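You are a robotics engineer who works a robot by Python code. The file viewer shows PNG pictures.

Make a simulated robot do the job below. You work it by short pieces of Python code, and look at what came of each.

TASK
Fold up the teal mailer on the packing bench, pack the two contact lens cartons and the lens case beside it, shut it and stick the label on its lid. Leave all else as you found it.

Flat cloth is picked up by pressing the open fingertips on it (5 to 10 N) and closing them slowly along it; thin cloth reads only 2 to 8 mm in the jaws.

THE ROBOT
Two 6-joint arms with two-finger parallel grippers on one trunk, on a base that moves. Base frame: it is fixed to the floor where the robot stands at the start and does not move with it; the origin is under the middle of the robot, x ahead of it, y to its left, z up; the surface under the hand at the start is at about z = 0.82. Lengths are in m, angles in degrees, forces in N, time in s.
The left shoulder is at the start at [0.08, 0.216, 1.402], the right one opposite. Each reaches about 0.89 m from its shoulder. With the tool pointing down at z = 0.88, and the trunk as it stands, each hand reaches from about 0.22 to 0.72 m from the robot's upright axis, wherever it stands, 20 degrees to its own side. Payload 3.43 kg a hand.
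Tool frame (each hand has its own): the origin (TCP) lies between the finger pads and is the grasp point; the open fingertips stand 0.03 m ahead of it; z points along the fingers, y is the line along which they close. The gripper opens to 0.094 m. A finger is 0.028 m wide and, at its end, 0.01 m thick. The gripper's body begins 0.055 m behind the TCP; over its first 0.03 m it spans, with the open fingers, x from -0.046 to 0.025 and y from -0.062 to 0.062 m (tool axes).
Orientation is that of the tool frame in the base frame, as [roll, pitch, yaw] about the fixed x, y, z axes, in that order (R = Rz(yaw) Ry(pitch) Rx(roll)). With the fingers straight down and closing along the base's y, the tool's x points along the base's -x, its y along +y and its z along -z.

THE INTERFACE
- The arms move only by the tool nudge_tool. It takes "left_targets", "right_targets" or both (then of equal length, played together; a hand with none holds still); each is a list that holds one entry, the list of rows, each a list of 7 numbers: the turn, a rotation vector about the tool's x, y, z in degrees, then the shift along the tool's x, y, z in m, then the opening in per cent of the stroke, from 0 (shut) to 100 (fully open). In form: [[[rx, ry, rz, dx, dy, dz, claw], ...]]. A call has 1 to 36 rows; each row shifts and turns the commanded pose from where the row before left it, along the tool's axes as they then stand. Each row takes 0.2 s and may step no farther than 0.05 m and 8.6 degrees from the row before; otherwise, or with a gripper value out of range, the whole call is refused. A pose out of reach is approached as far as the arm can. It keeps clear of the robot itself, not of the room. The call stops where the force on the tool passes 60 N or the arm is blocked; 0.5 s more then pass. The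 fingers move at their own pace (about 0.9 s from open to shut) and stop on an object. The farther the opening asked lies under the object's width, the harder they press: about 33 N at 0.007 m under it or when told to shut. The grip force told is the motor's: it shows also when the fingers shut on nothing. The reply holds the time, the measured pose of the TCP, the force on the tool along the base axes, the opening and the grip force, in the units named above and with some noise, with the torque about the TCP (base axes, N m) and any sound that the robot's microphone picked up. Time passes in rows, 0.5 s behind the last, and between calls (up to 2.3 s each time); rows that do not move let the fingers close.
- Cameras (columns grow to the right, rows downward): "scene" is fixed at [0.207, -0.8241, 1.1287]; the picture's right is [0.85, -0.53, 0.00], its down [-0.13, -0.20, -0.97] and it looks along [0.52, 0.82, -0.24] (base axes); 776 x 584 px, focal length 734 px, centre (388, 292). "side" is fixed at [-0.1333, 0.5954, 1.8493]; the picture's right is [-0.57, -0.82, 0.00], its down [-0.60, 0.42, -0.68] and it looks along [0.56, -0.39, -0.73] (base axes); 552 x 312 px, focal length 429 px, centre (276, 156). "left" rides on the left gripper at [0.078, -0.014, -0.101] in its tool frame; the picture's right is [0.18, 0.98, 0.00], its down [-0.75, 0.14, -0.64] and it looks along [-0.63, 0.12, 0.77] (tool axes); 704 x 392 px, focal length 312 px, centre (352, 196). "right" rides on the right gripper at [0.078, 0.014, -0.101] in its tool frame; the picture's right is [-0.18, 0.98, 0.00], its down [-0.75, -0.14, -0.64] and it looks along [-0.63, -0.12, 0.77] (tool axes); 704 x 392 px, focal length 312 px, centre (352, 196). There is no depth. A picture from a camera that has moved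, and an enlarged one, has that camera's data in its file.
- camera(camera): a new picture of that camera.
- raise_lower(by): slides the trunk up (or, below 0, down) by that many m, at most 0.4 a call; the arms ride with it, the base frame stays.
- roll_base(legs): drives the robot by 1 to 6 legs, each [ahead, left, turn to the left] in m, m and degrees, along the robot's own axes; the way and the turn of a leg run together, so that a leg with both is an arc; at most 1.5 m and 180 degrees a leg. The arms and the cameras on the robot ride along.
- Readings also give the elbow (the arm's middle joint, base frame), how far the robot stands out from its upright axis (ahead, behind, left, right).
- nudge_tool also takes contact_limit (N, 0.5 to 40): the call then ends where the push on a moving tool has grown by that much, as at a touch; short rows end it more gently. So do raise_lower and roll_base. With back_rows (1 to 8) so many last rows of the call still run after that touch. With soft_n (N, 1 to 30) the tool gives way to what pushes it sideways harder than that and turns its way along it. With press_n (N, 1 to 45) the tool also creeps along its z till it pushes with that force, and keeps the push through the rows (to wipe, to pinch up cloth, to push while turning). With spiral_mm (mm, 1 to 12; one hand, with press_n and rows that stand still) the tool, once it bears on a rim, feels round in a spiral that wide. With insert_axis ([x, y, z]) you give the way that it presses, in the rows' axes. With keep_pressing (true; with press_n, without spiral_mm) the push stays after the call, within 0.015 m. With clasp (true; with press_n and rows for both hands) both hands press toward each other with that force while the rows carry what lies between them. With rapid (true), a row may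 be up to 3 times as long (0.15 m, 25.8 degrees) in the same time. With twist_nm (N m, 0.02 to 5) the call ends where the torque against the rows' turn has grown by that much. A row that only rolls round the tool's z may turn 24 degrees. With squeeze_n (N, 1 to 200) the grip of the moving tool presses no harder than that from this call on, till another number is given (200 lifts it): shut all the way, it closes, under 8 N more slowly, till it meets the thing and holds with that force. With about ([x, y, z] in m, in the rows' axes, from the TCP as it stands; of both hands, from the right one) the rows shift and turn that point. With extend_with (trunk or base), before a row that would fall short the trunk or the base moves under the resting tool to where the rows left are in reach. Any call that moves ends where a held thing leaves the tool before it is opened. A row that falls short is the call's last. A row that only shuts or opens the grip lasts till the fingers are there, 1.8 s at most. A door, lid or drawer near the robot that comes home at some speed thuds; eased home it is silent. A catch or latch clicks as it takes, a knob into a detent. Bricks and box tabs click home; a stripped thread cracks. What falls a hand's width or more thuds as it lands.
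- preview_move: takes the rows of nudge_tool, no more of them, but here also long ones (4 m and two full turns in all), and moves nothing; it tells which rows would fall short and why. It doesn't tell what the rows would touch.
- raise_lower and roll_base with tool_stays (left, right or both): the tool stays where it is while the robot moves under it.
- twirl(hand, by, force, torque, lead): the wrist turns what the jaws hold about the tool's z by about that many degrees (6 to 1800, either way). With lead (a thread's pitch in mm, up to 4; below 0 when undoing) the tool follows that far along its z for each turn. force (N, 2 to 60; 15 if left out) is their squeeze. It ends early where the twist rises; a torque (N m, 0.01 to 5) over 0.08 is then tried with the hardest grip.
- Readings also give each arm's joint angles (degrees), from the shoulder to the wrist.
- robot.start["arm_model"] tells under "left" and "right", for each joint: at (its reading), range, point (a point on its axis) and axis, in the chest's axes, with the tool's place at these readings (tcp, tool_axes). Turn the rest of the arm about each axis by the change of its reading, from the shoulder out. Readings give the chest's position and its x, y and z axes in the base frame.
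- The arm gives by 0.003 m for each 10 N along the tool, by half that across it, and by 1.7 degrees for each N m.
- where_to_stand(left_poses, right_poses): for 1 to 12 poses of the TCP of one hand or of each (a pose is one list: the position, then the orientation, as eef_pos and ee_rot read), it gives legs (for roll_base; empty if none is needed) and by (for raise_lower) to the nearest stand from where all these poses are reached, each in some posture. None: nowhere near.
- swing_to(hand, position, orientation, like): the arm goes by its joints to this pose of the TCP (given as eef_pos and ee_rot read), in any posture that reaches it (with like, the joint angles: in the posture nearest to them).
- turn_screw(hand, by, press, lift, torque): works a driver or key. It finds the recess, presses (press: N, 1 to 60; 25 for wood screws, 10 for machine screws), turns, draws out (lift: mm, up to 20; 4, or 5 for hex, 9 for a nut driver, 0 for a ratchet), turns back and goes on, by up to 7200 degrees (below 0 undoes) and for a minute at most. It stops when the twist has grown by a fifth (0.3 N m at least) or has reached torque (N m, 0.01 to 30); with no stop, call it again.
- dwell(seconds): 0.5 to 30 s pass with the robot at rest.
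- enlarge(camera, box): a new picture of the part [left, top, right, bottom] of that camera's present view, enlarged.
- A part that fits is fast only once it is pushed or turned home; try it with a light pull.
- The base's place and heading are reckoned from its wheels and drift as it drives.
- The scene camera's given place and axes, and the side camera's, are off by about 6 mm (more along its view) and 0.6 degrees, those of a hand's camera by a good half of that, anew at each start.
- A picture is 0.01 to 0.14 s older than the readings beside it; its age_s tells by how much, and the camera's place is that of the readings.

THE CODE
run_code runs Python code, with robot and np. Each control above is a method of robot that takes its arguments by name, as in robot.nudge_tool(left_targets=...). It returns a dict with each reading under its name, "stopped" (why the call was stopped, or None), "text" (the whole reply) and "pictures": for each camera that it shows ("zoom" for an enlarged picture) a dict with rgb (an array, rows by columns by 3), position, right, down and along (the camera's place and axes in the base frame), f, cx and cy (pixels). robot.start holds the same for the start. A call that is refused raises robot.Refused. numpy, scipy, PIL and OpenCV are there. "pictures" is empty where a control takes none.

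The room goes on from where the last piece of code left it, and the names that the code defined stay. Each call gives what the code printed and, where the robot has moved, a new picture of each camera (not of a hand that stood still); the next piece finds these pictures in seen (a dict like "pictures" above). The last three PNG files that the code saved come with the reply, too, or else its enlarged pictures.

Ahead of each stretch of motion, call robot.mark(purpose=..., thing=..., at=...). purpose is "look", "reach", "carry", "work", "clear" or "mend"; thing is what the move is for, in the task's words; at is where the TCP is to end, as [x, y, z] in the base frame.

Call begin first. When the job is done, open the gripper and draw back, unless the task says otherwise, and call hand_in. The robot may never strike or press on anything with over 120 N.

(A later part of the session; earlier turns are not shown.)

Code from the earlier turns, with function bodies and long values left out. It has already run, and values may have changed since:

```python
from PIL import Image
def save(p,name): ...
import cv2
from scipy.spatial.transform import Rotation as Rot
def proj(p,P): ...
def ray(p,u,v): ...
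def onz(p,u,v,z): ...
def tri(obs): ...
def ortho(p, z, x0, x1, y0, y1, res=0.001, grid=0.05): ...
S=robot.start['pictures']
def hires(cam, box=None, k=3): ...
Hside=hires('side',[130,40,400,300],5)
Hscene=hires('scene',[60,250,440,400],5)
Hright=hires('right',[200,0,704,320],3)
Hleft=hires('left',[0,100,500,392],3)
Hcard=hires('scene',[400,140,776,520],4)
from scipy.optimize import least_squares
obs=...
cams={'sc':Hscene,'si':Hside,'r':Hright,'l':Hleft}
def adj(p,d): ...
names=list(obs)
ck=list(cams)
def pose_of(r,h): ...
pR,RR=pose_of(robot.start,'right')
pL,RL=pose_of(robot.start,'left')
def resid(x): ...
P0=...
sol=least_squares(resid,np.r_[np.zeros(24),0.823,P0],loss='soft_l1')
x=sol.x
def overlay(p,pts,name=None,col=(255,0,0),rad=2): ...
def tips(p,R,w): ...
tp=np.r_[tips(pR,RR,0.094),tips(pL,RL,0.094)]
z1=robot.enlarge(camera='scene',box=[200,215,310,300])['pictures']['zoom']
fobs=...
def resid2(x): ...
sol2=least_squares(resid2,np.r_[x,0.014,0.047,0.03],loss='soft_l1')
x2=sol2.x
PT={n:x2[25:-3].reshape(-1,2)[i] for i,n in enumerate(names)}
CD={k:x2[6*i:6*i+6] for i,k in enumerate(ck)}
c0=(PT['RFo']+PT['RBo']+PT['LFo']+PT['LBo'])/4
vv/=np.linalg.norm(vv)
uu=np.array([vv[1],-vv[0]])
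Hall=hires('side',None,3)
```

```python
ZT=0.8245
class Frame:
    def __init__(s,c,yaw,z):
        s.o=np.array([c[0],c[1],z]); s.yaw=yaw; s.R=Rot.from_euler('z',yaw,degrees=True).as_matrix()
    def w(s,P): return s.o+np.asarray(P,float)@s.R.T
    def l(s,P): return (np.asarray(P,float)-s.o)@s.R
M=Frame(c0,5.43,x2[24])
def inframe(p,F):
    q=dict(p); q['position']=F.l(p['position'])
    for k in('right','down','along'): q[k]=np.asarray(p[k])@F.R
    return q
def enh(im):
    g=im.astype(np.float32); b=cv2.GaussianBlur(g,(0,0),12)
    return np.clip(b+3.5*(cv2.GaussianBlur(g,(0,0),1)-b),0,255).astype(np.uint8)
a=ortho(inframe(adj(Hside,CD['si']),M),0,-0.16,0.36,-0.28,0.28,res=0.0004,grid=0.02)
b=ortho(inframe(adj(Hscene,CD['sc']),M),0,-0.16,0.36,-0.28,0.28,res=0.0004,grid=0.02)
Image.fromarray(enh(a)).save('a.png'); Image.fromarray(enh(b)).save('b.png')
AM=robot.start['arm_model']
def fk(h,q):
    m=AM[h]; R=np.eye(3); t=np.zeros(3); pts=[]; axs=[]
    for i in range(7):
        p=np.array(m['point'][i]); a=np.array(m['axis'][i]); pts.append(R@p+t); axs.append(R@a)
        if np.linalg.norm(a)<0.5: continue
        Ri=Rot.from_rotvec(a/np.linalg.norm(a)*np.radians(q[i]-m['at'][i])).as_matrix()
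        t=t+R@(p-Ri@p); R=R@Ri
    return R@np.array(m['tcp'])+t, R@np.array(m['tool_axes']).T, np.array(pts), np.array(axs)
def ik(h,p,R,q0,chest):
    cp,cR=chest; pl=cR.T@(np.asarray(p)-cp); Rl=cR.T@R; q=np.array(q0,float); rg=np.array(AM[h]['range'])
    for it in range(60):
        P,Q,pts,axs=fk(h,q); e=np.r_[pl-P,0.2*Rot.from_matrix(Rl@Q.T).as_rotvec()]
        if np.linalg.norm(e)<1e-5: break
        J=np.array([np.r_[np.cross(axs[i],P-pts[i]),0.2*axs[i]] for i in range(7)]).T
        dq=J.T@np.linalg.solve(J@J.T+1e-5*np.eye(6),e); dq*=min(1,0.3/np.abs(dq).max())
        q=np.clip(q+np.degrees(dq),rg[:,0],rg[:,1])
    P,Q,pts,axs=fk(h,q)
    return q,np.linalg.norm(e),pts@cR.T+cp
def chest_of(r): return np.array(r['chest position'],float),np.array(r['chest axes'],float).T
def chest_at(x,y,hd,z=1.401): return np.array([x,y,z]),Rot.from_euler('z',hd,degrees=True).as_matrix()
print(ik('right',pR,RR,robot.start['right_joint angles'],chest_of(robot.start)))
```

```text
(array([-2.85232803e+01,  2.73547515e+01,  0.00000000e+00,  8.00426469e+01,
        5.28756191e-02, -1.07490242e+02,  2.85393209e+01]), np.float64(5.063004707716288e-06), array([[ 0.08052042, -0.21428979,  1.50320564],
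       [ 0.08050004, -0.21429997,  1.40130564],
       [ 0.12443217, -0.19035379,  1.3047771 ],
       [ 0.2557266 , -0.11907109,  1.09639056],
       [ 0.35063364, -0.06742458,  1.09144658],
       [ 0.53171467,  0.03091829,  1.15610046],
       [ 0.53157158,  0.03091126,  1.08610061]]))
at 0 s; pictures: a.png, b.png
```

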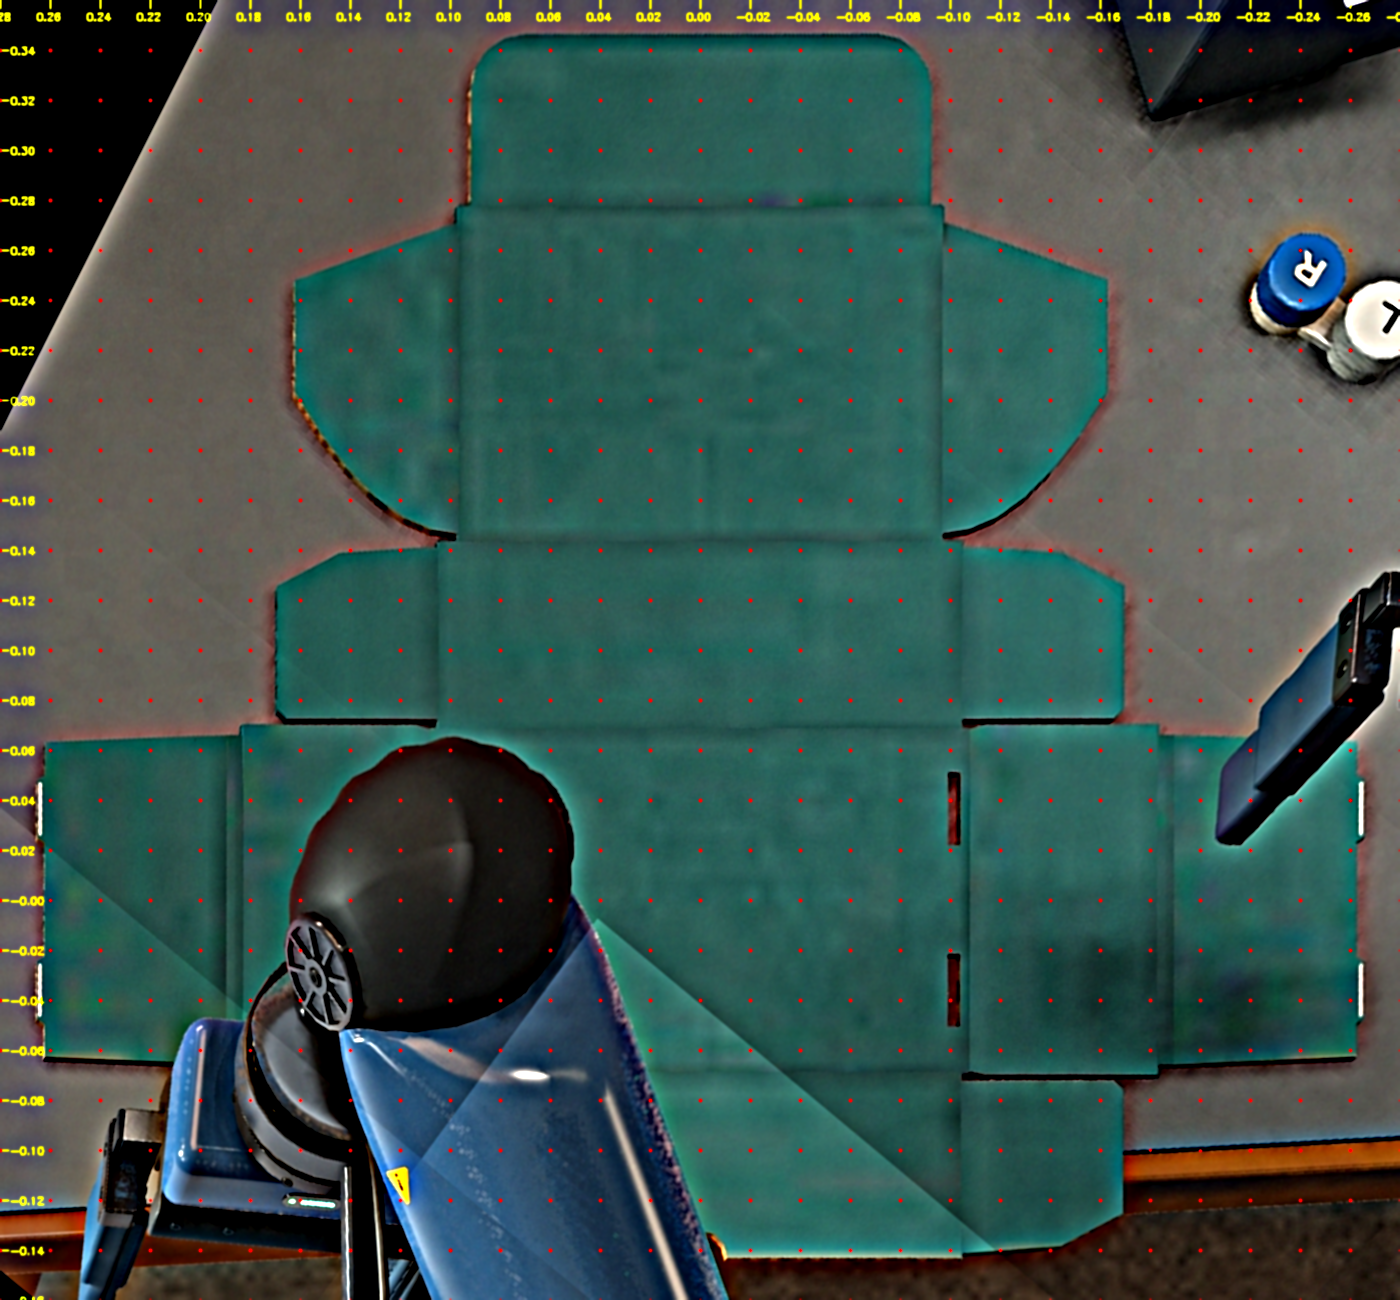

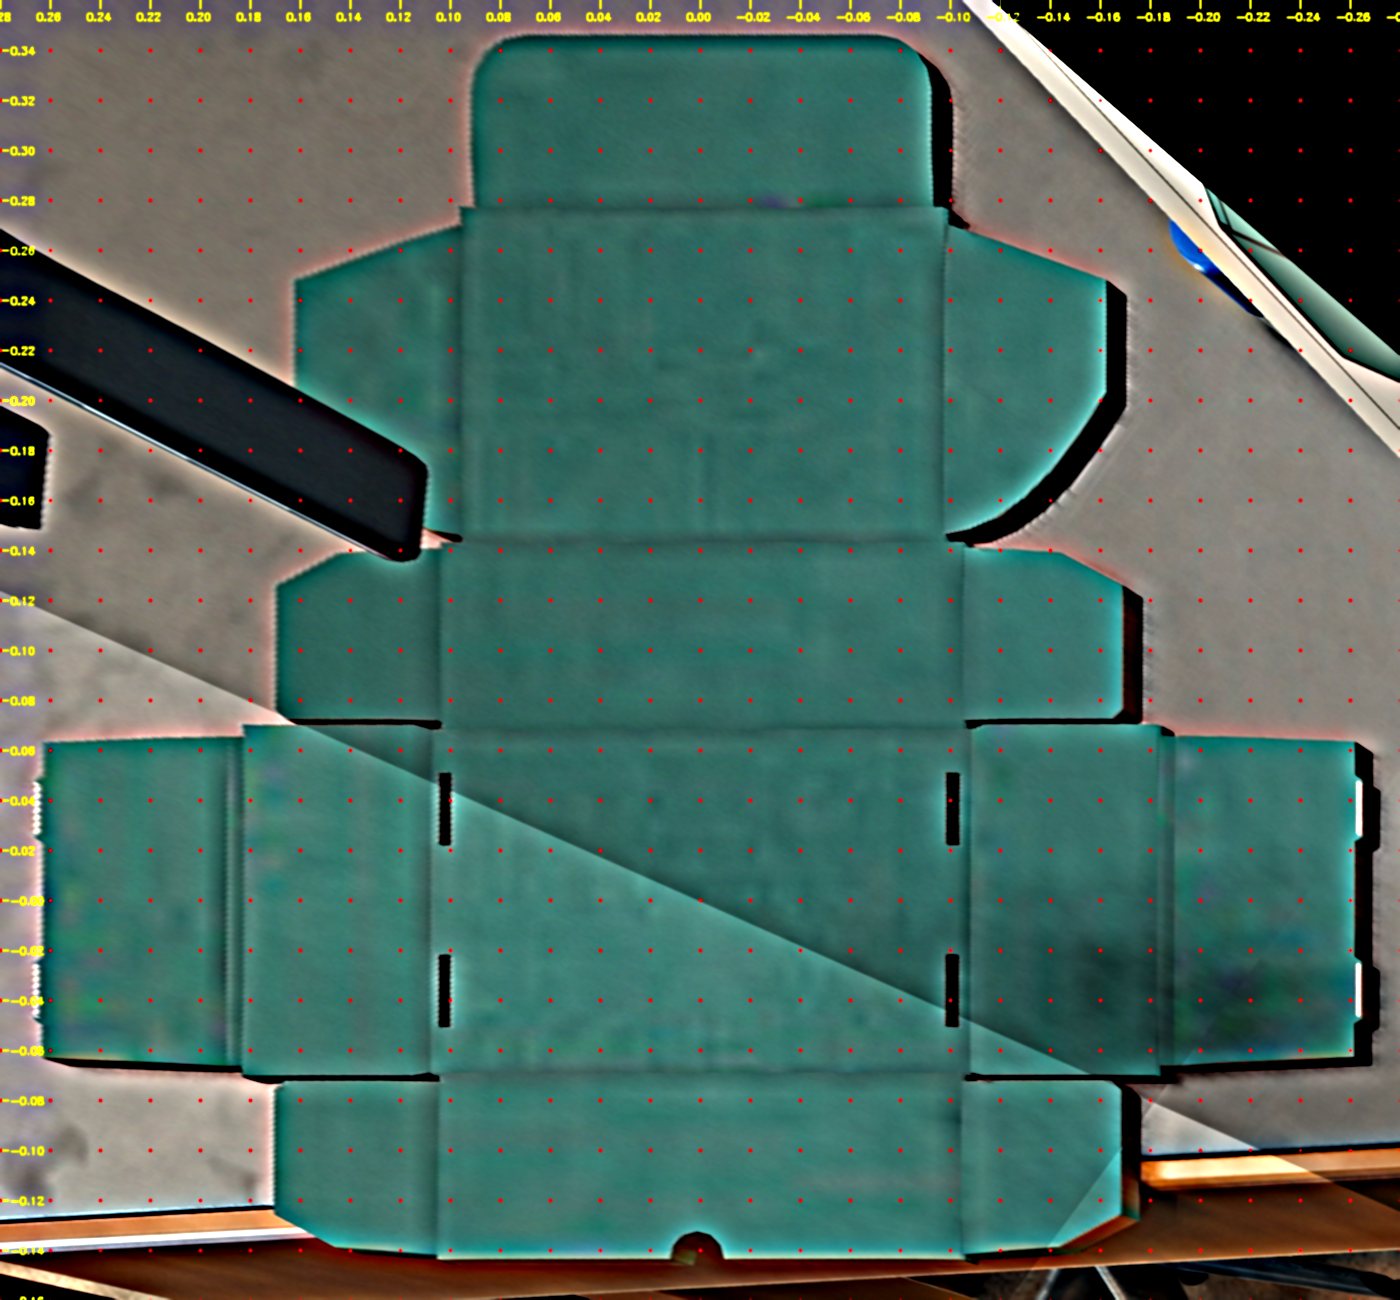

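```python
TIP=0.03
def unit(v): v=np.asarray(v,float); return v/np.linalg.norm(v)
def Rzx(z,x):
    z=unit(z); x=np.asarray(x,float); x=unit(x-z*(x@z)); return np.array([x,np.cross(z,x),z]).T
def rot(ax,deg): return Rot.from_rotvec(unit(ax)*np.radians(deg)).as_matrix()
DOWN=np.diag([-1.,1,-1])
def ori(fwd=0,left=0,yaw=0):
    # fingers down, camera toward the robot; fwd: fingers swing ahead; left: fingers swing to the left; then yaw about the vertical
    return rot([0,0,1],yaw)@rot([0,1,0],-fwd)@rot([1,0,0],left)@DOWN
def P(tip,Rl,off=(0,0,TIP),F=None):
    F=F or M; R=F.R@Rl
    return F.w(tip)-R@np.asarray(off,float),R
keys={'left':{
 'holdL':P([0,0.07,0],ori(0,-10)),
 'holdL2':P([-0.045,0.06,0],ori(0,-10)),
 'Lside':P([0,0.22,0],ori(0,-8)),
 'Lside2':P([0,0.1,0.13],ori(0,0)),
 'Ltab':P([0.1,0.14,0.02],ori(0,0)),
},'right':{
 'front0':P([-0.13,-0.07,-0.01],ori(40,0,20)),
 'front1':P([-0.04,-0.07,0.05],ori(40,0,20)),
 'dust':P([0.225,-0.115,0],ori(0,8)),
 'backpush':P([0.06,-0.09,0.06],ori(-15,45)),
 'Rside':P([0,-0.22,0],ori(0,8)),
 'Rside2':P([0,-0.1,0.13],ori(0,0)),
 'holdR':P([0,-0.05,0],ori(0,10)),
}}
np.set_printoptions(suppress=True,linewidth=160)
for st in [(0.10,0.05,15,1.40),(0.08,0.06,18,1.33),(0.10,0.08,10,1.35)]:
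    print(st)
    for h in keys:
        for n,(p,R) in keys[h].items():
            q,e,pts=ik(h,p,R,robot.start[h+'_joint angles'],chest_at(*st))
            print('  ',n,np.round(q),round(e,4),'elbow',np.round(pts[3],2))
```

```text
(0.1, 0.05, 15, 1.4)
   holdL [ -6.  10.   0.  88.  10. -98.  -2.] 0.0 elbow [0.22 0.29 1.05]
   holdL2 [  -7.    3.    0.   97.   10. -100.   -1.] 0.0 elbow [0.17 0.29 1.04]
   Lside [ 13.  15.   0.  81.   8. -99. -21.] 0.0 elbow [0.24 0.34 1.06]
   Lside2 [  -7.   15.    0.  106.    0. -115.   -2.] 0.0307 elbow [0.25 0.3  1.06]
   Ltab [ -3.  28.   0.  66.   0. -94.  -6.] 0.0 elbow [0.32 0.32 1.1 ]
   front0 [-62. -19.   0. 107. -34. -64.  60.] 0.0 elbow [ 0.21 -0.22  1.05]
   front1 [-44. -13.   0. 112. -23. -66.  36.] 0.0 elbow [ 0.21 -0.18  1.04]
   dust [ -9.  55.   0.  12.   8. -64.  15.] 0.0154 elbow [ 0.52 -0.01  1.22]
   backpush [ -1.  16.   0.  77.  47. -95.  21.] 0.0 elbow [ 0.37 -0.1   1.06]
   Rside [ -5.   0.   0. 100.   8. -98.  16.] 0.0 elbow [ 0.27 -0.12  1.04]
   Rside2 [ -25.   15.    0.  106.    0. -115.   35.] 0.0292 elbow [ 0.33 -0.05  1.06]
   holdR [-26.  12.   0.  86.   8. -91.  37.] 0.0 elbow [ 0.31 -0.07  1.05]
(0.08, 0.06, 18, 1.33)
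   holdL [ -11.   16.    0.   92.   11. -108.    1.] 0.0 elbow [0.22 0.31 0.99]
   holdL2 [ -12.    9.    0.  102.   11. -111.    3.] 0.0 elbow [0.18 0.3  0.98]
   Lside [   7.   20.    0.   86.    8. -109.  -17.] 0.0 elbow [0.24 0.36 1.  ]
   Lside2 [ -12.   25.    0.  107.    0. -115.   -0.] 0.082 elbow [0.27 0.31 1.02]
   Ltab [  -8.   34.    0.   68.    0. -102.   -5.] 0.0 elbow [0.32 0.33 1.05]
   front0 [-55. -22.   0. 121. -30. -72.  50.] 0.0 elbow [ 0.19 -0.22  0.98]
   front1 [-37. -12.   0. 125. -19. -77.  28.] 0.0 elbow [ 0.2  -0.15  0.97]
   dust [ -4.  47.   0.  40.   8. -85.  16.] 0.0 elbow [ 0.49 -0.01  1.11]
   backpush [   4.   18.    0.   87.   49. -105.   28.] 0.0 elbow [ 0.37 -0.09  1.  ]
   Rside [   1.    3.    0.  110.    8. -111.   15.] 0.0 elbow [ 0.28 -0.1   0.97]
   Rside2 [ -20.   21.    0.  113.    0. -115.   32.] 0.0977 elbow [ 0.35 -0.02  1.01]
   holdR [ -21.   12.    0.   97.    9. -104.   36.] 0.0 elbow [ 0.31 -0.05  0.98]
(0.1, 0.08, 10, 1.35)
   holdL [  -4.    7.    0.  101.   10. -108.    3.] 0.0 elbow [0.22 0.31 1.  ]
   holdL2 [  -6.    0.    0.  109.   11. -109.    5.] 0.0 elbow [0.18 0.31 0.99]
   Lside [  16.   11.    0.   96.    8. -109.  -18.] 0.0 elbow [0.24 0.35 1.  ]
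   Lside2 [  -6.   16.    0.  117.    0. -115.    1.] 0.0881 elbow [0.28 0.32 1.01]
   Ltab [  -1.   24.    0.   81.    0. -105.   -4.] 0.0 elbow [0.32 0.33 1.03]
   front0 [-61. -22.   0. 118. -30. -68.  50.] 0.0 elbow [ 0.18 -0.21  1.  ]
   front1 [-44. -13.   0. 121. -18. -73.  28.] 0.0 elbow [ 0.19 -0.15  0.99]
   dust [-12.  51.   0.  28.   8. -77.  15.] 0.0 elbow [ 0.5  -0.    1.15]
   backpush [  -4.   19.    0.   83.   48. -103.   25.] 0.0 elbow [ 0.36 -0.08  1.02]
   Rside [  -6.    3.    0.  106.    8. -107.   13.] 0.0 elbow [ 0.27 -0.1   0.99]
   Rside2 [ -27.   20.    0.  111.    0. -115.   32.] 0.0755 elbow [ 0.34 -0.02  1.02]
   holdR [ -28.   12.    0.   94.    9. -101.   35.] 0.0 elbow [ 0.31 -0.05  1.  ]
at 0 s; pictures: none, as the robot has not moved
```

```python
LAST=dict(robot.start); CMD={}; OPEN={'left':100.,'right':100.}; LOG=[]
def upd(r,show=True):
    for k,v in r.items():
        if k not in('pictures',): LAST[k]=v
    LOG.append({k:v for k,v in r.items() if k!='pictures'})
    if show: status(r)
    return r
def tipM(h,r=None,F=None):
    p,R=pose_of(r or LAST,h); return (F or M).l(p+R@np.array([0,0,TIP]))
def status(r):
    print('t',r.get('time'),'stopped:',r.get('stopped'))
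    for h in('left','right'):
        if h+'_eef_pos' in r:
            print(' ',h,'tipM',np.round(tipM(h,r)*1000,1),'rot',r[h+'_ee_rot'],'F(M)',np.round(np.array(r[h+'_wrist_force'])@M.R,1),'w',r[h+'_width'],'g',r[h+'_finger_force'],'q',np.round(r[h+'_joint angles']).astype(int))
    known=('time','left_','right_','trunk','robot x','stands','chest')
    ex=[l for l in r['text'].split('\n') if l.strip() and not l.startswith(known)]
    if ex: print('  >>',' | '.join(ex))
def sync(h): CMD[h]=pose_of(LAST,h)
robot.mark(purpose='reach',thing='teal mailer',at=[0.60,0.21,0.95])
r=upd(robot.roll_base(legs=[[0.10,0.05,15]]))
print(r['text'])
sync('left'); sync('right')
```

```text
t 2.0 stopped: None
  left tipM [-206.1  341.    74.6] rot [180.0, -0.1, -165.2] F(M) [ 0.5  0.5 -0.1] w 0.0941 g 0.0 q [  39   -3    0  117    0 -115  -39]
  right tipM [ 55.6 -11.8  96.5] rot [-180.0, -0.1, -165.2] F(M) [-0.7 -0.2 -0.8] w 0.0941 g 0.0 q [ -28   27    0   80    0 -108   28]
time: 2.0
left_eef_pos: [0.3079, 0.5561, 0.9299]
left_ee_rot: [180.0, -0.1, -165.2]
left_wrist_force: [0.5, 0.5, -0.1]
left_ft_torque: [-0.02, 0.02, 0.03]
left_width: 0.0941
left_finger_force: 0.0
left_joint angles: [39.3, -2.7, 0.0, 117.4, 0.0, -114.6, -39.4]
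left_elbow: [0.1321, 0.3111, 1.0379]
right_eef_pos: [0.6018, 0.2296, 0.9518]
right_ee_rot: [-180.0, -0.1, -165.2]
right_wrist_force: [-0.7, -0.3, -0.8]
right_ft_torque: [-0.03, 0.04, 0.02]
right_width: 0.0941
right_finger_force: 0.0
right_joint angles: [-28.5, 27.3, 0.0, 80.4, 0.0, -107.6, 28.5]
right_elbow: [0.3738, 0.0128, 1.0953]
trunk travel left (down, up): [-0.733, 0.107]
robot x, y, heading: [0.0964, 0.0637, 14.9]
stands out: [0.583, 0.397, 0.484, 0.374]
chest position: [0.0963, 0.0656, 1.4015]
chest axes: [[0.9667, 0.2558, -0.0013], [-0.2558, 0.9667, -0.0009], [0.001, 0.0012, 1.0]]
at 2 s; pictures: scene, right, left, side
```

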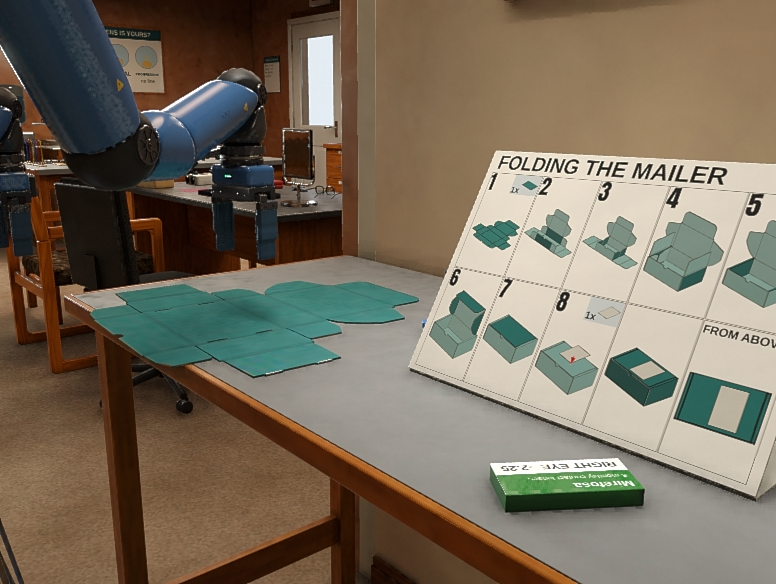

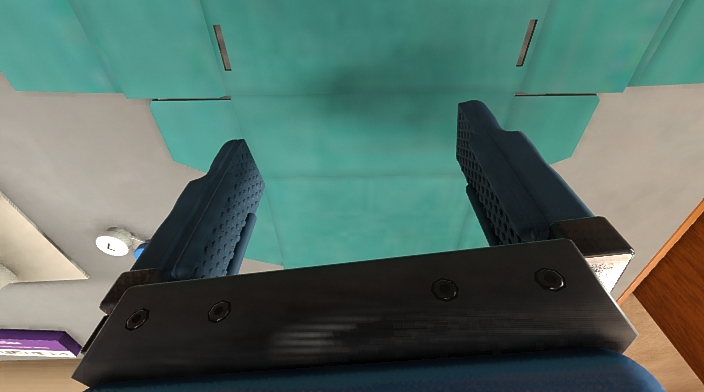

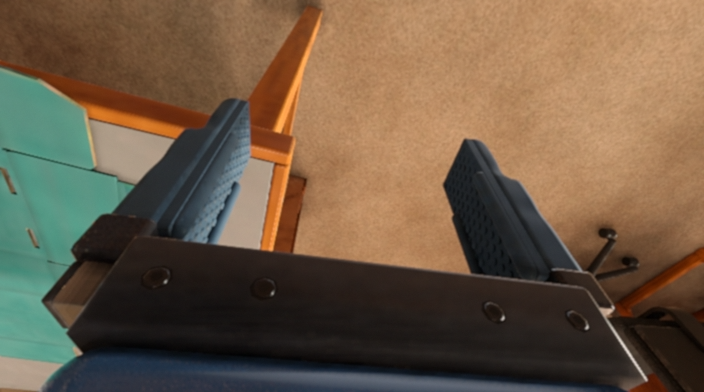

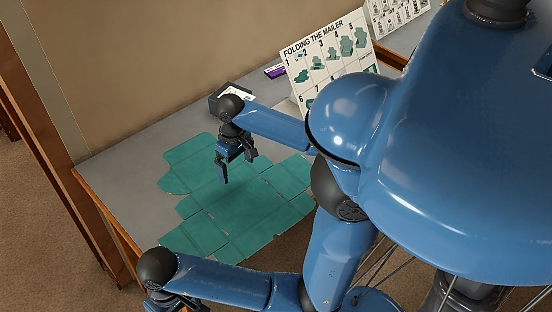

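```python
HC={'right':(RR.T@CD['r'][:3],RR.T@CD['r'][3:]),'left':(RL.T@CD['l'][:3],RL.T@CD['l'][3:])}
FC={'scene':CD['sc'].copy(),'side':CD['si'].copy()}
def fix(cam,p,r=None):
    if cam in FC: return adj(p,FC[cam])
    _,R=pose_of(r or LAST,cam); return adj(p,np.r_[R@HC[cam][0],R@HC[cam][1]])
def shot(cam,box=None,k=None):
    if box is not None and k is None: p=robot.enlarge(camera=cam,box=[int(b) for b in box])['pictures']['zoom']
    elif k: p=hires(cam,box,k)
    else: p=robot.camera(camera=cam)['pictures'][cam]
    return fix(cam,p)
TH=0.0028
def hinge(pt,ax,deg):
    T=np.eye(4); R=rot(ax,deg); T[:3,:3]=R; pt=np.asarray(pt,float); T[:3,3]=pt-R@pt; return T
ANG=dict(f=0,b=0,lid=0,tuck=0,ftR=0,ftL=0,btR=0,btL=0,dR=0,dL=0,sR=0,sL=0,r1R=0,r1L=0,r2R=0,r2L=0)
def panels(a,zf=0.0):
    hz=-TH/2; out={}
    def add(n,T,pts): 
        p=np.array([[x,y,zf,1] for x,y in pts]); out[n]=(p@T.T)[:,:3]
    I=np.eye(4); add('base',I,[(-.069,-.1075),(.069,-.1075),(.069,.1075),(-.069,.1075)])
    Tf=hinge([-.069,0,hz],[0,1,0],a['f']); add('f',Tf,[(-.069,-.1045),(-.143,-.1045),(-.143,-.011),(-.133,0),(-.143,.011),(-.143,.1045),(-.069,.1045)])
    Tb=hinge([.069,0,hz],[0,-1,0],a['b']); add('b',Tb,[(.069,-.1045),(.1435,-.1045),(.1435,.1045),(.069,.1045)])
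    Tl=Tb@hinge([.1435,0,hz],[0,-1,0],a['lid']); add('lid',Tl,[(.1435,-.097),(.277,-.097),(.277,.097),(.1435,.097)])
    Tt=Tl@hinge([.277,0,hz],[0,-1,0],a['tuck']); add('tuck',Tt,[(.277,-.092),(.328,-.092),(.341,-.086),(.346,-.073),(.346,.073),(.341,.086),(.328,.092),(.277,.092)])
    for S_,s in(('R',-1),('L',1)):
        tab=[(.0725,.1045),(.0725,.166),(.076,.169),(.1255,.169),(.139,.145),(.141,.1045)]
        add('ft'+S_,Tf@hinge([0,s*.1045,hz],[s,0,0],a['ft'+S_]),[(-x,s*y) for x,y in tab])
        add('bt'+S_,Tb@hinge([0,s*.1045,hz],[s,0,0],a['bt'+S_]),[(x,s*y) for x,y in tab])
        add('d'+S_,Tl@hinge([0,s*.097,hz],[s,0,0],a['d'+S_]),[(x,s*y) for x,y in[(.1465,.097),(.15,.112),(.16,.129),(.178,.147),(.202,.1625),(.248,.1625),(.27,.097)]])
        Ts=hinge([0,s*.1075,hz],[s,0,0],a['s'+S_]); add('s'+S_,Ts,[(-.0698,s*.1075),(-.0698,s*.183),(.0698,s*.183),(.0698,s*.1075)])
        T1=Ts@hinge([0,s*.183,hz],[s,0,0],a['r1'+S_]); add('r1'+S_,T1,[(-.066,s*.183),(-.066,s*.189),(.066,s*.189),(.066,s*.183)])
        T2=T1@hinge([0,s*.189,hz],[s,0,0],a['r2'+S_]); add('r2'+S_,T2,[(x,s*y) for x,y in[(-.066,.189),(-.063,.262),(-.049,.262),(-.048,.2655),(-.024,.2655),(-.023,.262),(.023,.262),(.024,.2655),(.048,.2655),(.049,.262),(.063,.262),(.066,.189)]])
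        for k in(-1,1): add('slot%s%d'%(S_,k),I,[(k*.022,s*.099),(k*.051,s*.099),(k*.051,s*.1037),(k*.022,s*.1037)])
    return out
def line3(im,p,A,B,col,th=1):
    n=np.asarray(p['along']); o=np.asarray(p['position']); da,db=(A-o)@n,(B-o)@n
    if da<0.02 and db<0.02: return
    if da<0.02: A=A+(B-A)*(0.02-da)/(db-da)
    if db<0.02: B=B+(A-B)*(0.02-db)/(da-db)
    a,b=np.clip(proj(p,[A,B])-0.5,-2e4,2e4)
    cv2.line(im,tuple((a*16).astype(int)),tuple((b*16).astype(int)),col,th,cv2.LINE_AA,4)
def draw(p,name=None,a=None,F=None,hands=(),only=None):
    F=F or M; im=np.asarray(p['rgb']).astype(np.uint8).copy()
    for n,pts in panels(a or ANG).items():
        if only and n not in only: continue
        W=F.w(pts)
        for i in range(len(W)): line3(im,p,W[i],W[(i+1)%len(W)],(255,60,60))
    for h in hands:
        pp,R=pose_of(LAST,h); w=LAST[h+'_width']/2+0.0007
        for sy in(-1,1):
            W=[pp+R@np.array([sx*0.0138,sy*w,tz]) for sx,tz in((-1,0.0),(-1,0.0265),(1,0.0265),(1,0.0))]
            for i in range(3): line3(im,p,W[i],W[i+1],(255,255,0))
    if name: Image.fromarray(im).save(name)
    return im
pr=shot('right',[0,0,704,300],2); draw(pr,'a.png',hands=['right'])
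ps=shot('side',[140,90,330,290],5); draw(ps,'b.png',hands=['right'])
pc=shot('scene',[190,190,320,290]); draw(pc,'c.png',hands=['right'])
```

```text
at 2 s; pictures: a.png, b.png, c.png
```

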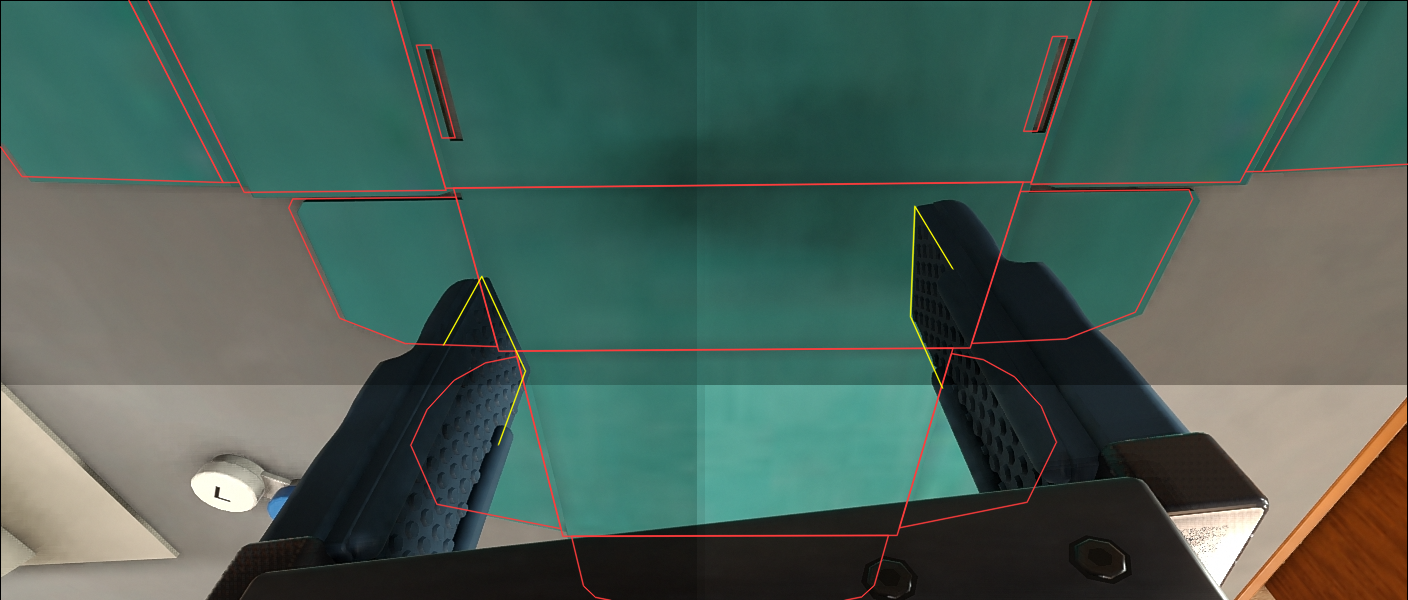

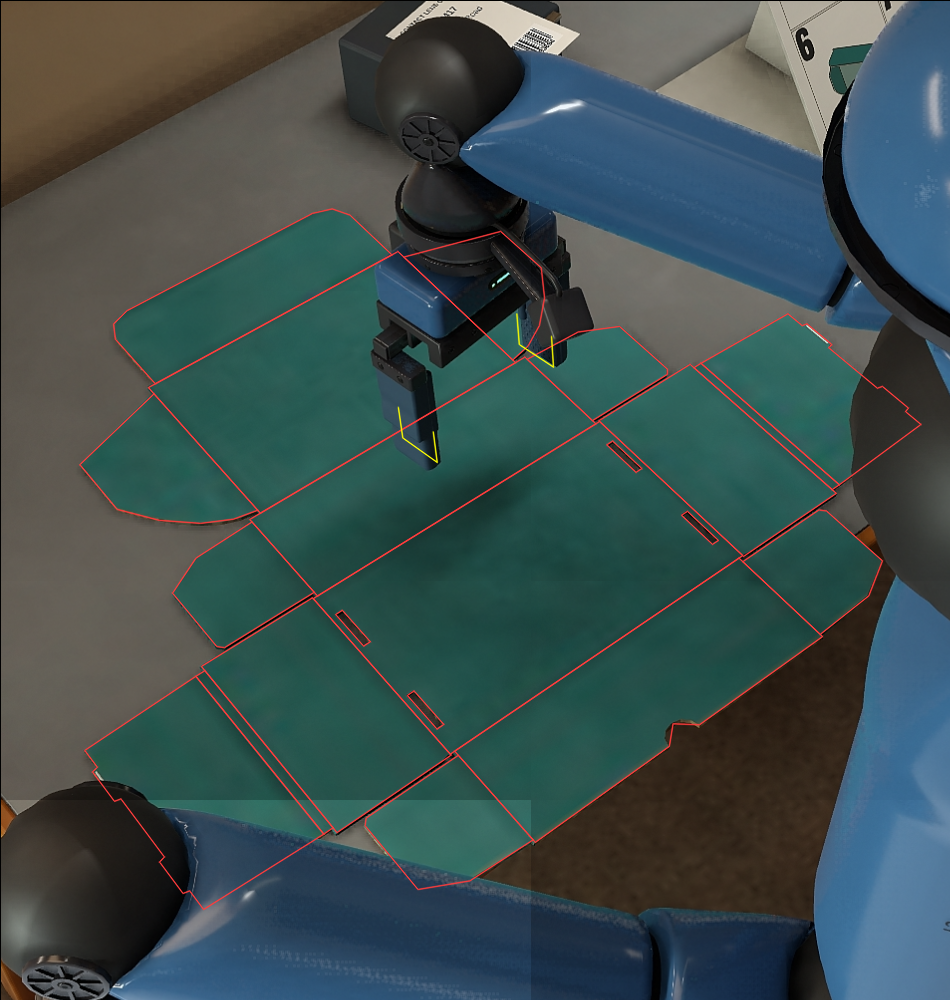

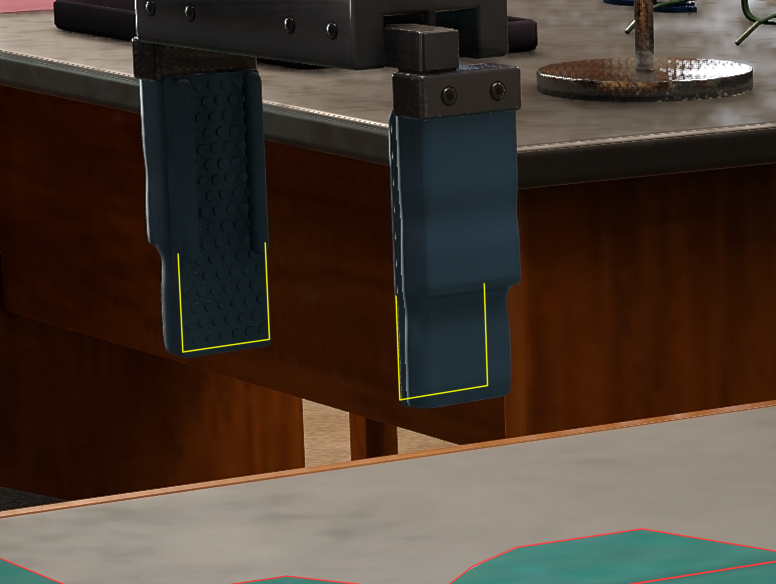

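```python
from scipy.spatial.transform import Slerp
M.o+=M.R@np.array([0.0007,0.002,0])
def dense(h,wps,start=None,ds=0.03,da=7.0,n=None):
    # wps: list of (p,R[,open]); gives one pose per row
    p,R=start or CMD[h]; o=OPEN[h]; out=[]
    segs=[]; 
    for w in wps:
        o2=w[2] if len(w)>2 and w[2] is not None else o
        c=max(np.linalg.norm(w[0]-p)/ds,np.degrees(Rot.from_matrix(R.T@w[1]).magnitude())/da,1e-6)
        segs.append((p,R,o,w[0],w[1],o2,c)); p,R,o=w[0],w[1],o2
    ks=[max(1,int(np.ceil(s[6]-1e-3))) for s in segs]
    while n and sum(ks)<n:
        i=int(np.argmax([s[6]/k for s,k in zip(segs,ks)])); ks[i]+=1
    for (p,R,o,p2,R2,o2,c),k in zip(segs,ks):
        rv=Rot.from_matrix(R.T@R2).as_rotvec()
        for j in range(1,k+1):
            t=j/k; out.append((p+(p2-p)*t,R@Rot.from_rotvec(rv*t).as_matrix(),o+(o2-o)*t))
    return out
def rows_of(h,poses):
    p,R=CMD[h]; rows=[]
    for p2,R2,o in poses:
        rows.append([float(x) for x in [*np.degrees(Rot.from_matrix(R.T@R2).as_rotvec()),*(R.T@(p2-p)),np.clip(o,0,100)]]); p,R=p2,R2
    return rows
def build(left=None,right=None,ds=0.03,da=7.0):
    W={h:w for h,w in(('left',left),('right',right)) if w is not None}
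    n=max(len(dense(h,w,ds=ds,da=da)) for h,w in W.items())
    return {h:dense(h,w,ds=ds,da=da,n=n) for h,w in W.items()}
def pre(left=None,right=None,ds=0.03,da=7.0):
    D=build(left,right,ds,da)
    r=robot.preview_move(**{h+'_targets':[rows_of(h,d)] for h,d in D.items()}); print(len(list(D.values())[0]),'rows:',r['text'])
def go(left=None,right=None,ds=0.03,da=7.0,show=True,**kw):
    D=build(left,right,ds,da); n=len(list(D.values())[0])
    for i in range(0,n,36):
        r=robot.nudge_tool(**{h+'_targets':[rows_of(h,d[i:i+36])] for h,d in D.items()},**kw); upd(r,False)
        for h,d in D.items():
            e=d[min(i+36,n)-1]; CMD[h]=(e[0],e[1]); OPEN[h]=e[2]
            pm,Rm=pose_of(r,h); err=np.linalg.norm(pm-e[0]); ea=np.degrees(Rot.from_matrix(Rm.T@e[1]).magnitude())
            if show: print(h,'err mm',np.round((pm-e[0])@M.R*1000,1),'deg',round(ea,1))
            if r['stopped'] or 'press_n' in kw or 'soft_n' in kw or err>0.008: sync(h)
        if r['stopped']: break
    if show: status(r)
    return r
def W_(tip,Rl,o=None,off=(0,0,TIP),F=None): return (*P(tip,Rl,off,F),o)
def mark(purpose,thing,w): robot.mark(purpose=purpose,thing=thing,at=[round(float(x),4) for x in w[0]])
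RH=ori(0,-8); RF=ori(40,0,20); KF=(-0.014,-0.010,0.03)
Lw=[W_([-0.09,0.2,0.075],ori(0,-4,4),40),W_([-0.02,0.09,0.04],RH,0),W_([0,0.07,0.012],RH,0)]
Rw=[W_([-0.05,-0.06,0.075],ori(18,0,14),40),W_([-0.15,-0.078,0.03],ori(36,0,19),0,KF),W_([-0.165,-0.078,0.0],RF,0,KF),W_([-0.155,-0.078,-0.02],RF,0,KF)]
pre(Lw,Rw)
```

```text
13 rows: right hand would fall short: row 10, 11, 12 (row 10: the arm would meet the robot's body; short by 0.012 m and 2.0 degrees; no clear posture reaches the last pose from here; it does with the base 0.0 m ahead and 0.1 to the left; it does with the tool turned by [-6.0, 14.0, 0.0] degrees about the base axes; with extend_with the robot looks for a place from which the rows are in reach)
at 2 s; pictures: scene, side
```

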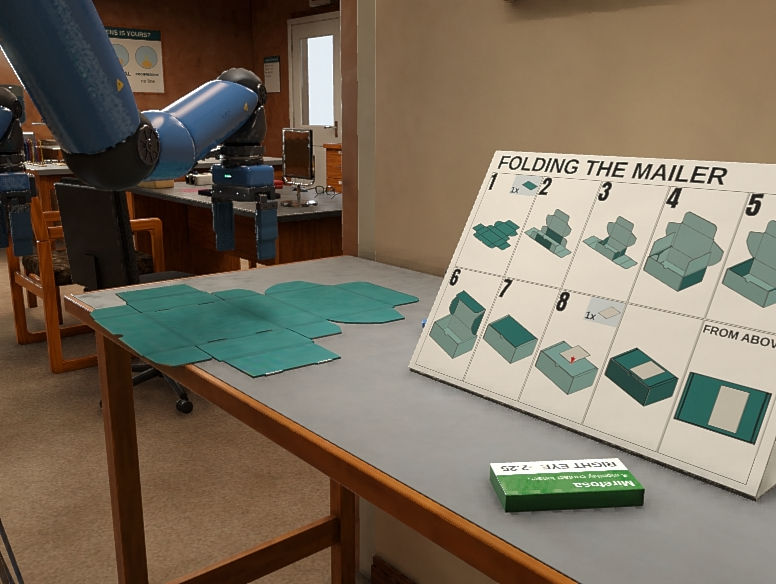

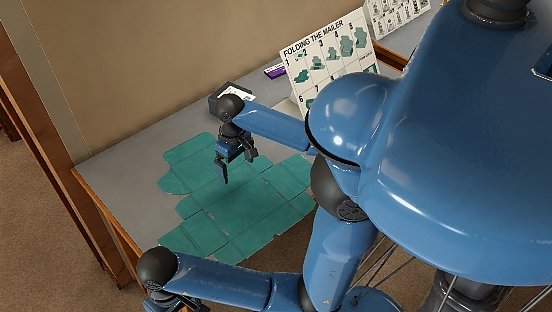

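```python
KF=(-0.014,0,0.03)
for f_,l_,y_ in[(30,20,0),(32,28,0),(26,20,0),(35,35,0)]:
    RF=ori(f_,l_,y_)
    Rw=[W_([-0.05,-0.06,0.075],ori(f_*.45,l_*.45,5),40),W_([-0.145,-0.078,0.025],ori(f_*.9,l_*.9,0),0,KF),W_([-0.155,-0.078,0.0],RF,0,KF),W_([-0.15,-0.078,-0.022],RF,0,KF)]
    print(f_,l_); pre(Lw,Rw)
```

```text
30 20
13 rows: every row is in reach
32 28
13 rows: every row is in reach
26 20
13 rows: every row is in reach
35 35
13 rows: every row is in reach
at 2 s; pictures: scene, side
```

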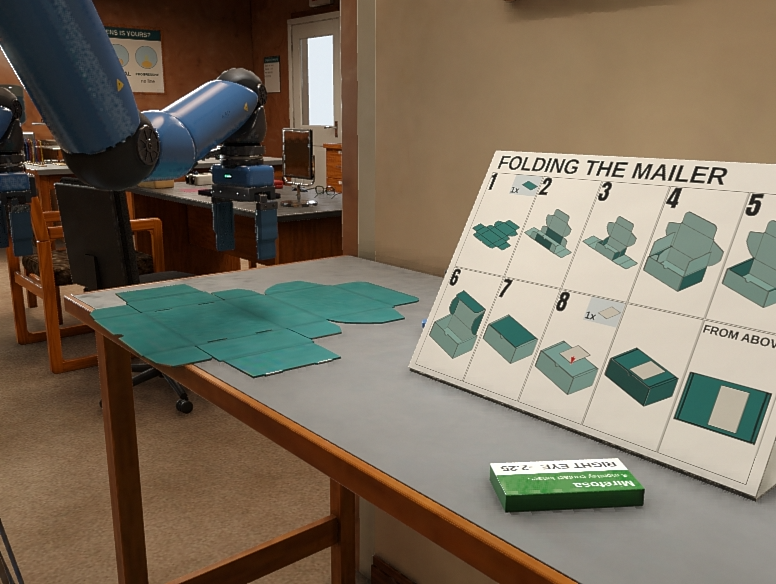

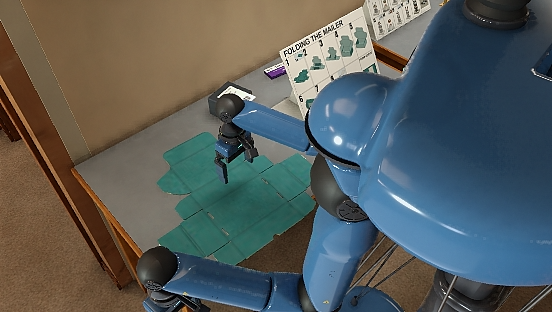

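```python
RF=ori(32,20,0); VF=-0.068
Rw=[W_([-0.05,-0.06,0.075],ori(14,9,5),40),W_([-0.142,VF,0.028],ori(29,18,0),0,KF),W_([-0.155,VF,0.0],RF,0,KF),W_([-0.148,VF,-0.02],RF,0,KF)]
mark('reach','teal mailer',Rw[-1])
r=go(Lw,Rw)
mark('work','teal mailer',W_([0,0.07,0],RH))
r=go([W_([0,0.07,0.004],RH,0)],None,ds=0.004,contact_limit=5)
```

```text
left err mm [-1.3 -1.1  1.9] deg 0.3
right err mm [-1.  -2.8  0.4] deg 0.3
t 5.2 stopped: None
  left tipM [-1.3 69.1 13.9] rot [-172.3, 0.0, -174.6] F(M) [ 0.4 -0.2  0. ] w 0.0 g 25.7 q [  -9   10    0   90    8 -100    1]
  right tipM [-160.9  -70.8  -27.1] rot [160.0, 31.8, -174.8] F(M) [-0.  -0.3  0. ] w 0.0002 g 23.6 q [-59 -25   0 108 -24 -54  72]
  >> left joints allow a turn about the tool's z of: [170.0, -170.0] | right joints allow a turn about the tool's z of: [100.0, -240.0]
left err mm [-0.5 -0.2  2.4] deg 0.1
t 6.0 stopped: None
  left tipM [-0.5 69.9  6.4] rot [-172.1, 0.0, -174.5] F(M) [-0.2  0.3 -0.3] w 0.0 g 25.6 q [ -8  10   0  89   8 -99   0]
  right tipM [-160.8  -70.6  -26.8] rot [160.0, 31.8, -174.8] F(M) [-0.8  0.1 -0.3] w 0.0002 g 23.1 q [-59 -25   0 109 -24 -54  72]
  >> left joints allow a turn about the tool's z of: [170.0, -170.0]
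at 6 s; pictures: scene, right, left, side
```

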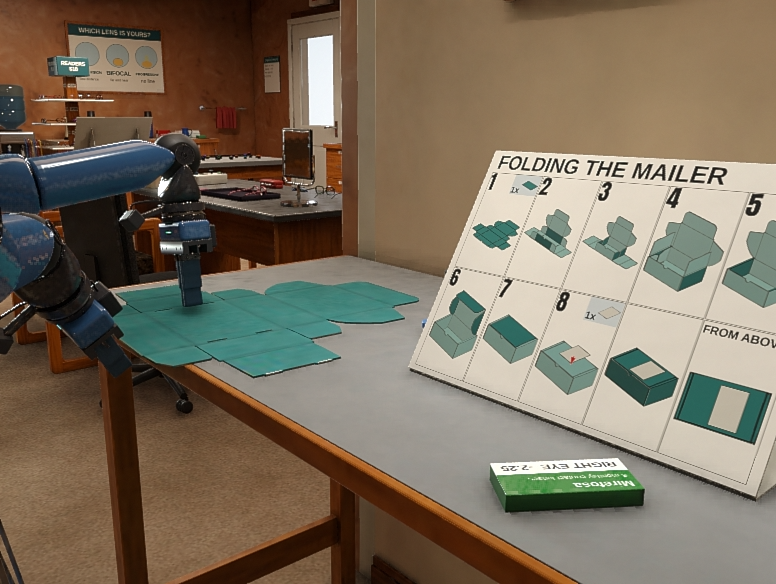

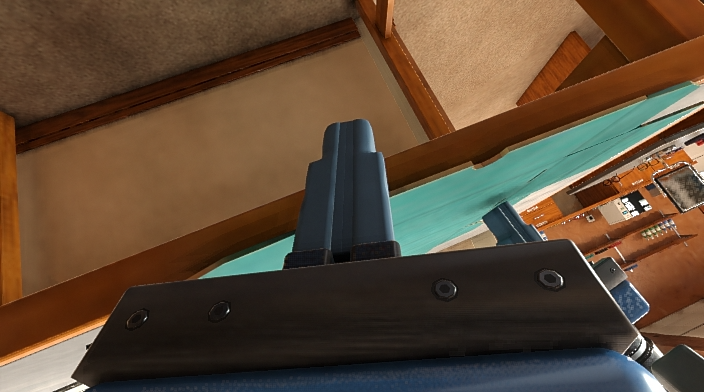

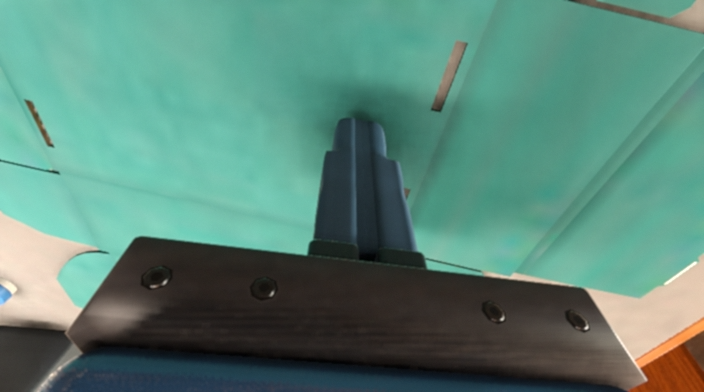

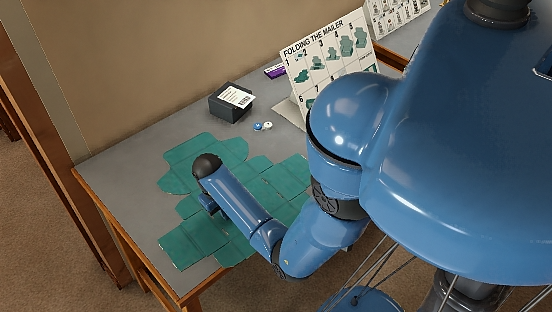

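```python
def press(h,n,rows=3,**kw):
    r=robot.nudge_tool(**{h+'_targets':[[[0,0,0,0,0,0,OPEN[h]]]*rows]},press_n=n,**kw); upd(r); sync(h); return r
r=press('left',15,3,keep_pressing=True)
pl=shot('left',[0,0,704,300],2); draw(pl,'a.png',hands=['left'])
pc=shot('scene',[60,230,290,400]); draw(pc,'b.png',hands=['right','left'])
```

```text
t 6.9 stopped: None
  left tipM [-0.3 69.4 -3. ] rot [-172.4, 0.3, -174.5] F(M) [-2.1  3.6 16.1] w 0.0 g 25.3 q [ -9  10   0  87   8 -97   0]
  right tipM [-163.9  -70.3  -26.2] rot [160.0, 31.9, -174.8] F(M) [-0.3 -0.5 -0.3] w 0.0002 g 22.8 q [-59 -25   0 108 -24 -54  72]
  >> left joints allow a turn about the tool's z of: [170.0, -170.0]
at 7 s; pictures: scene, left, side, a.png, b.png
```

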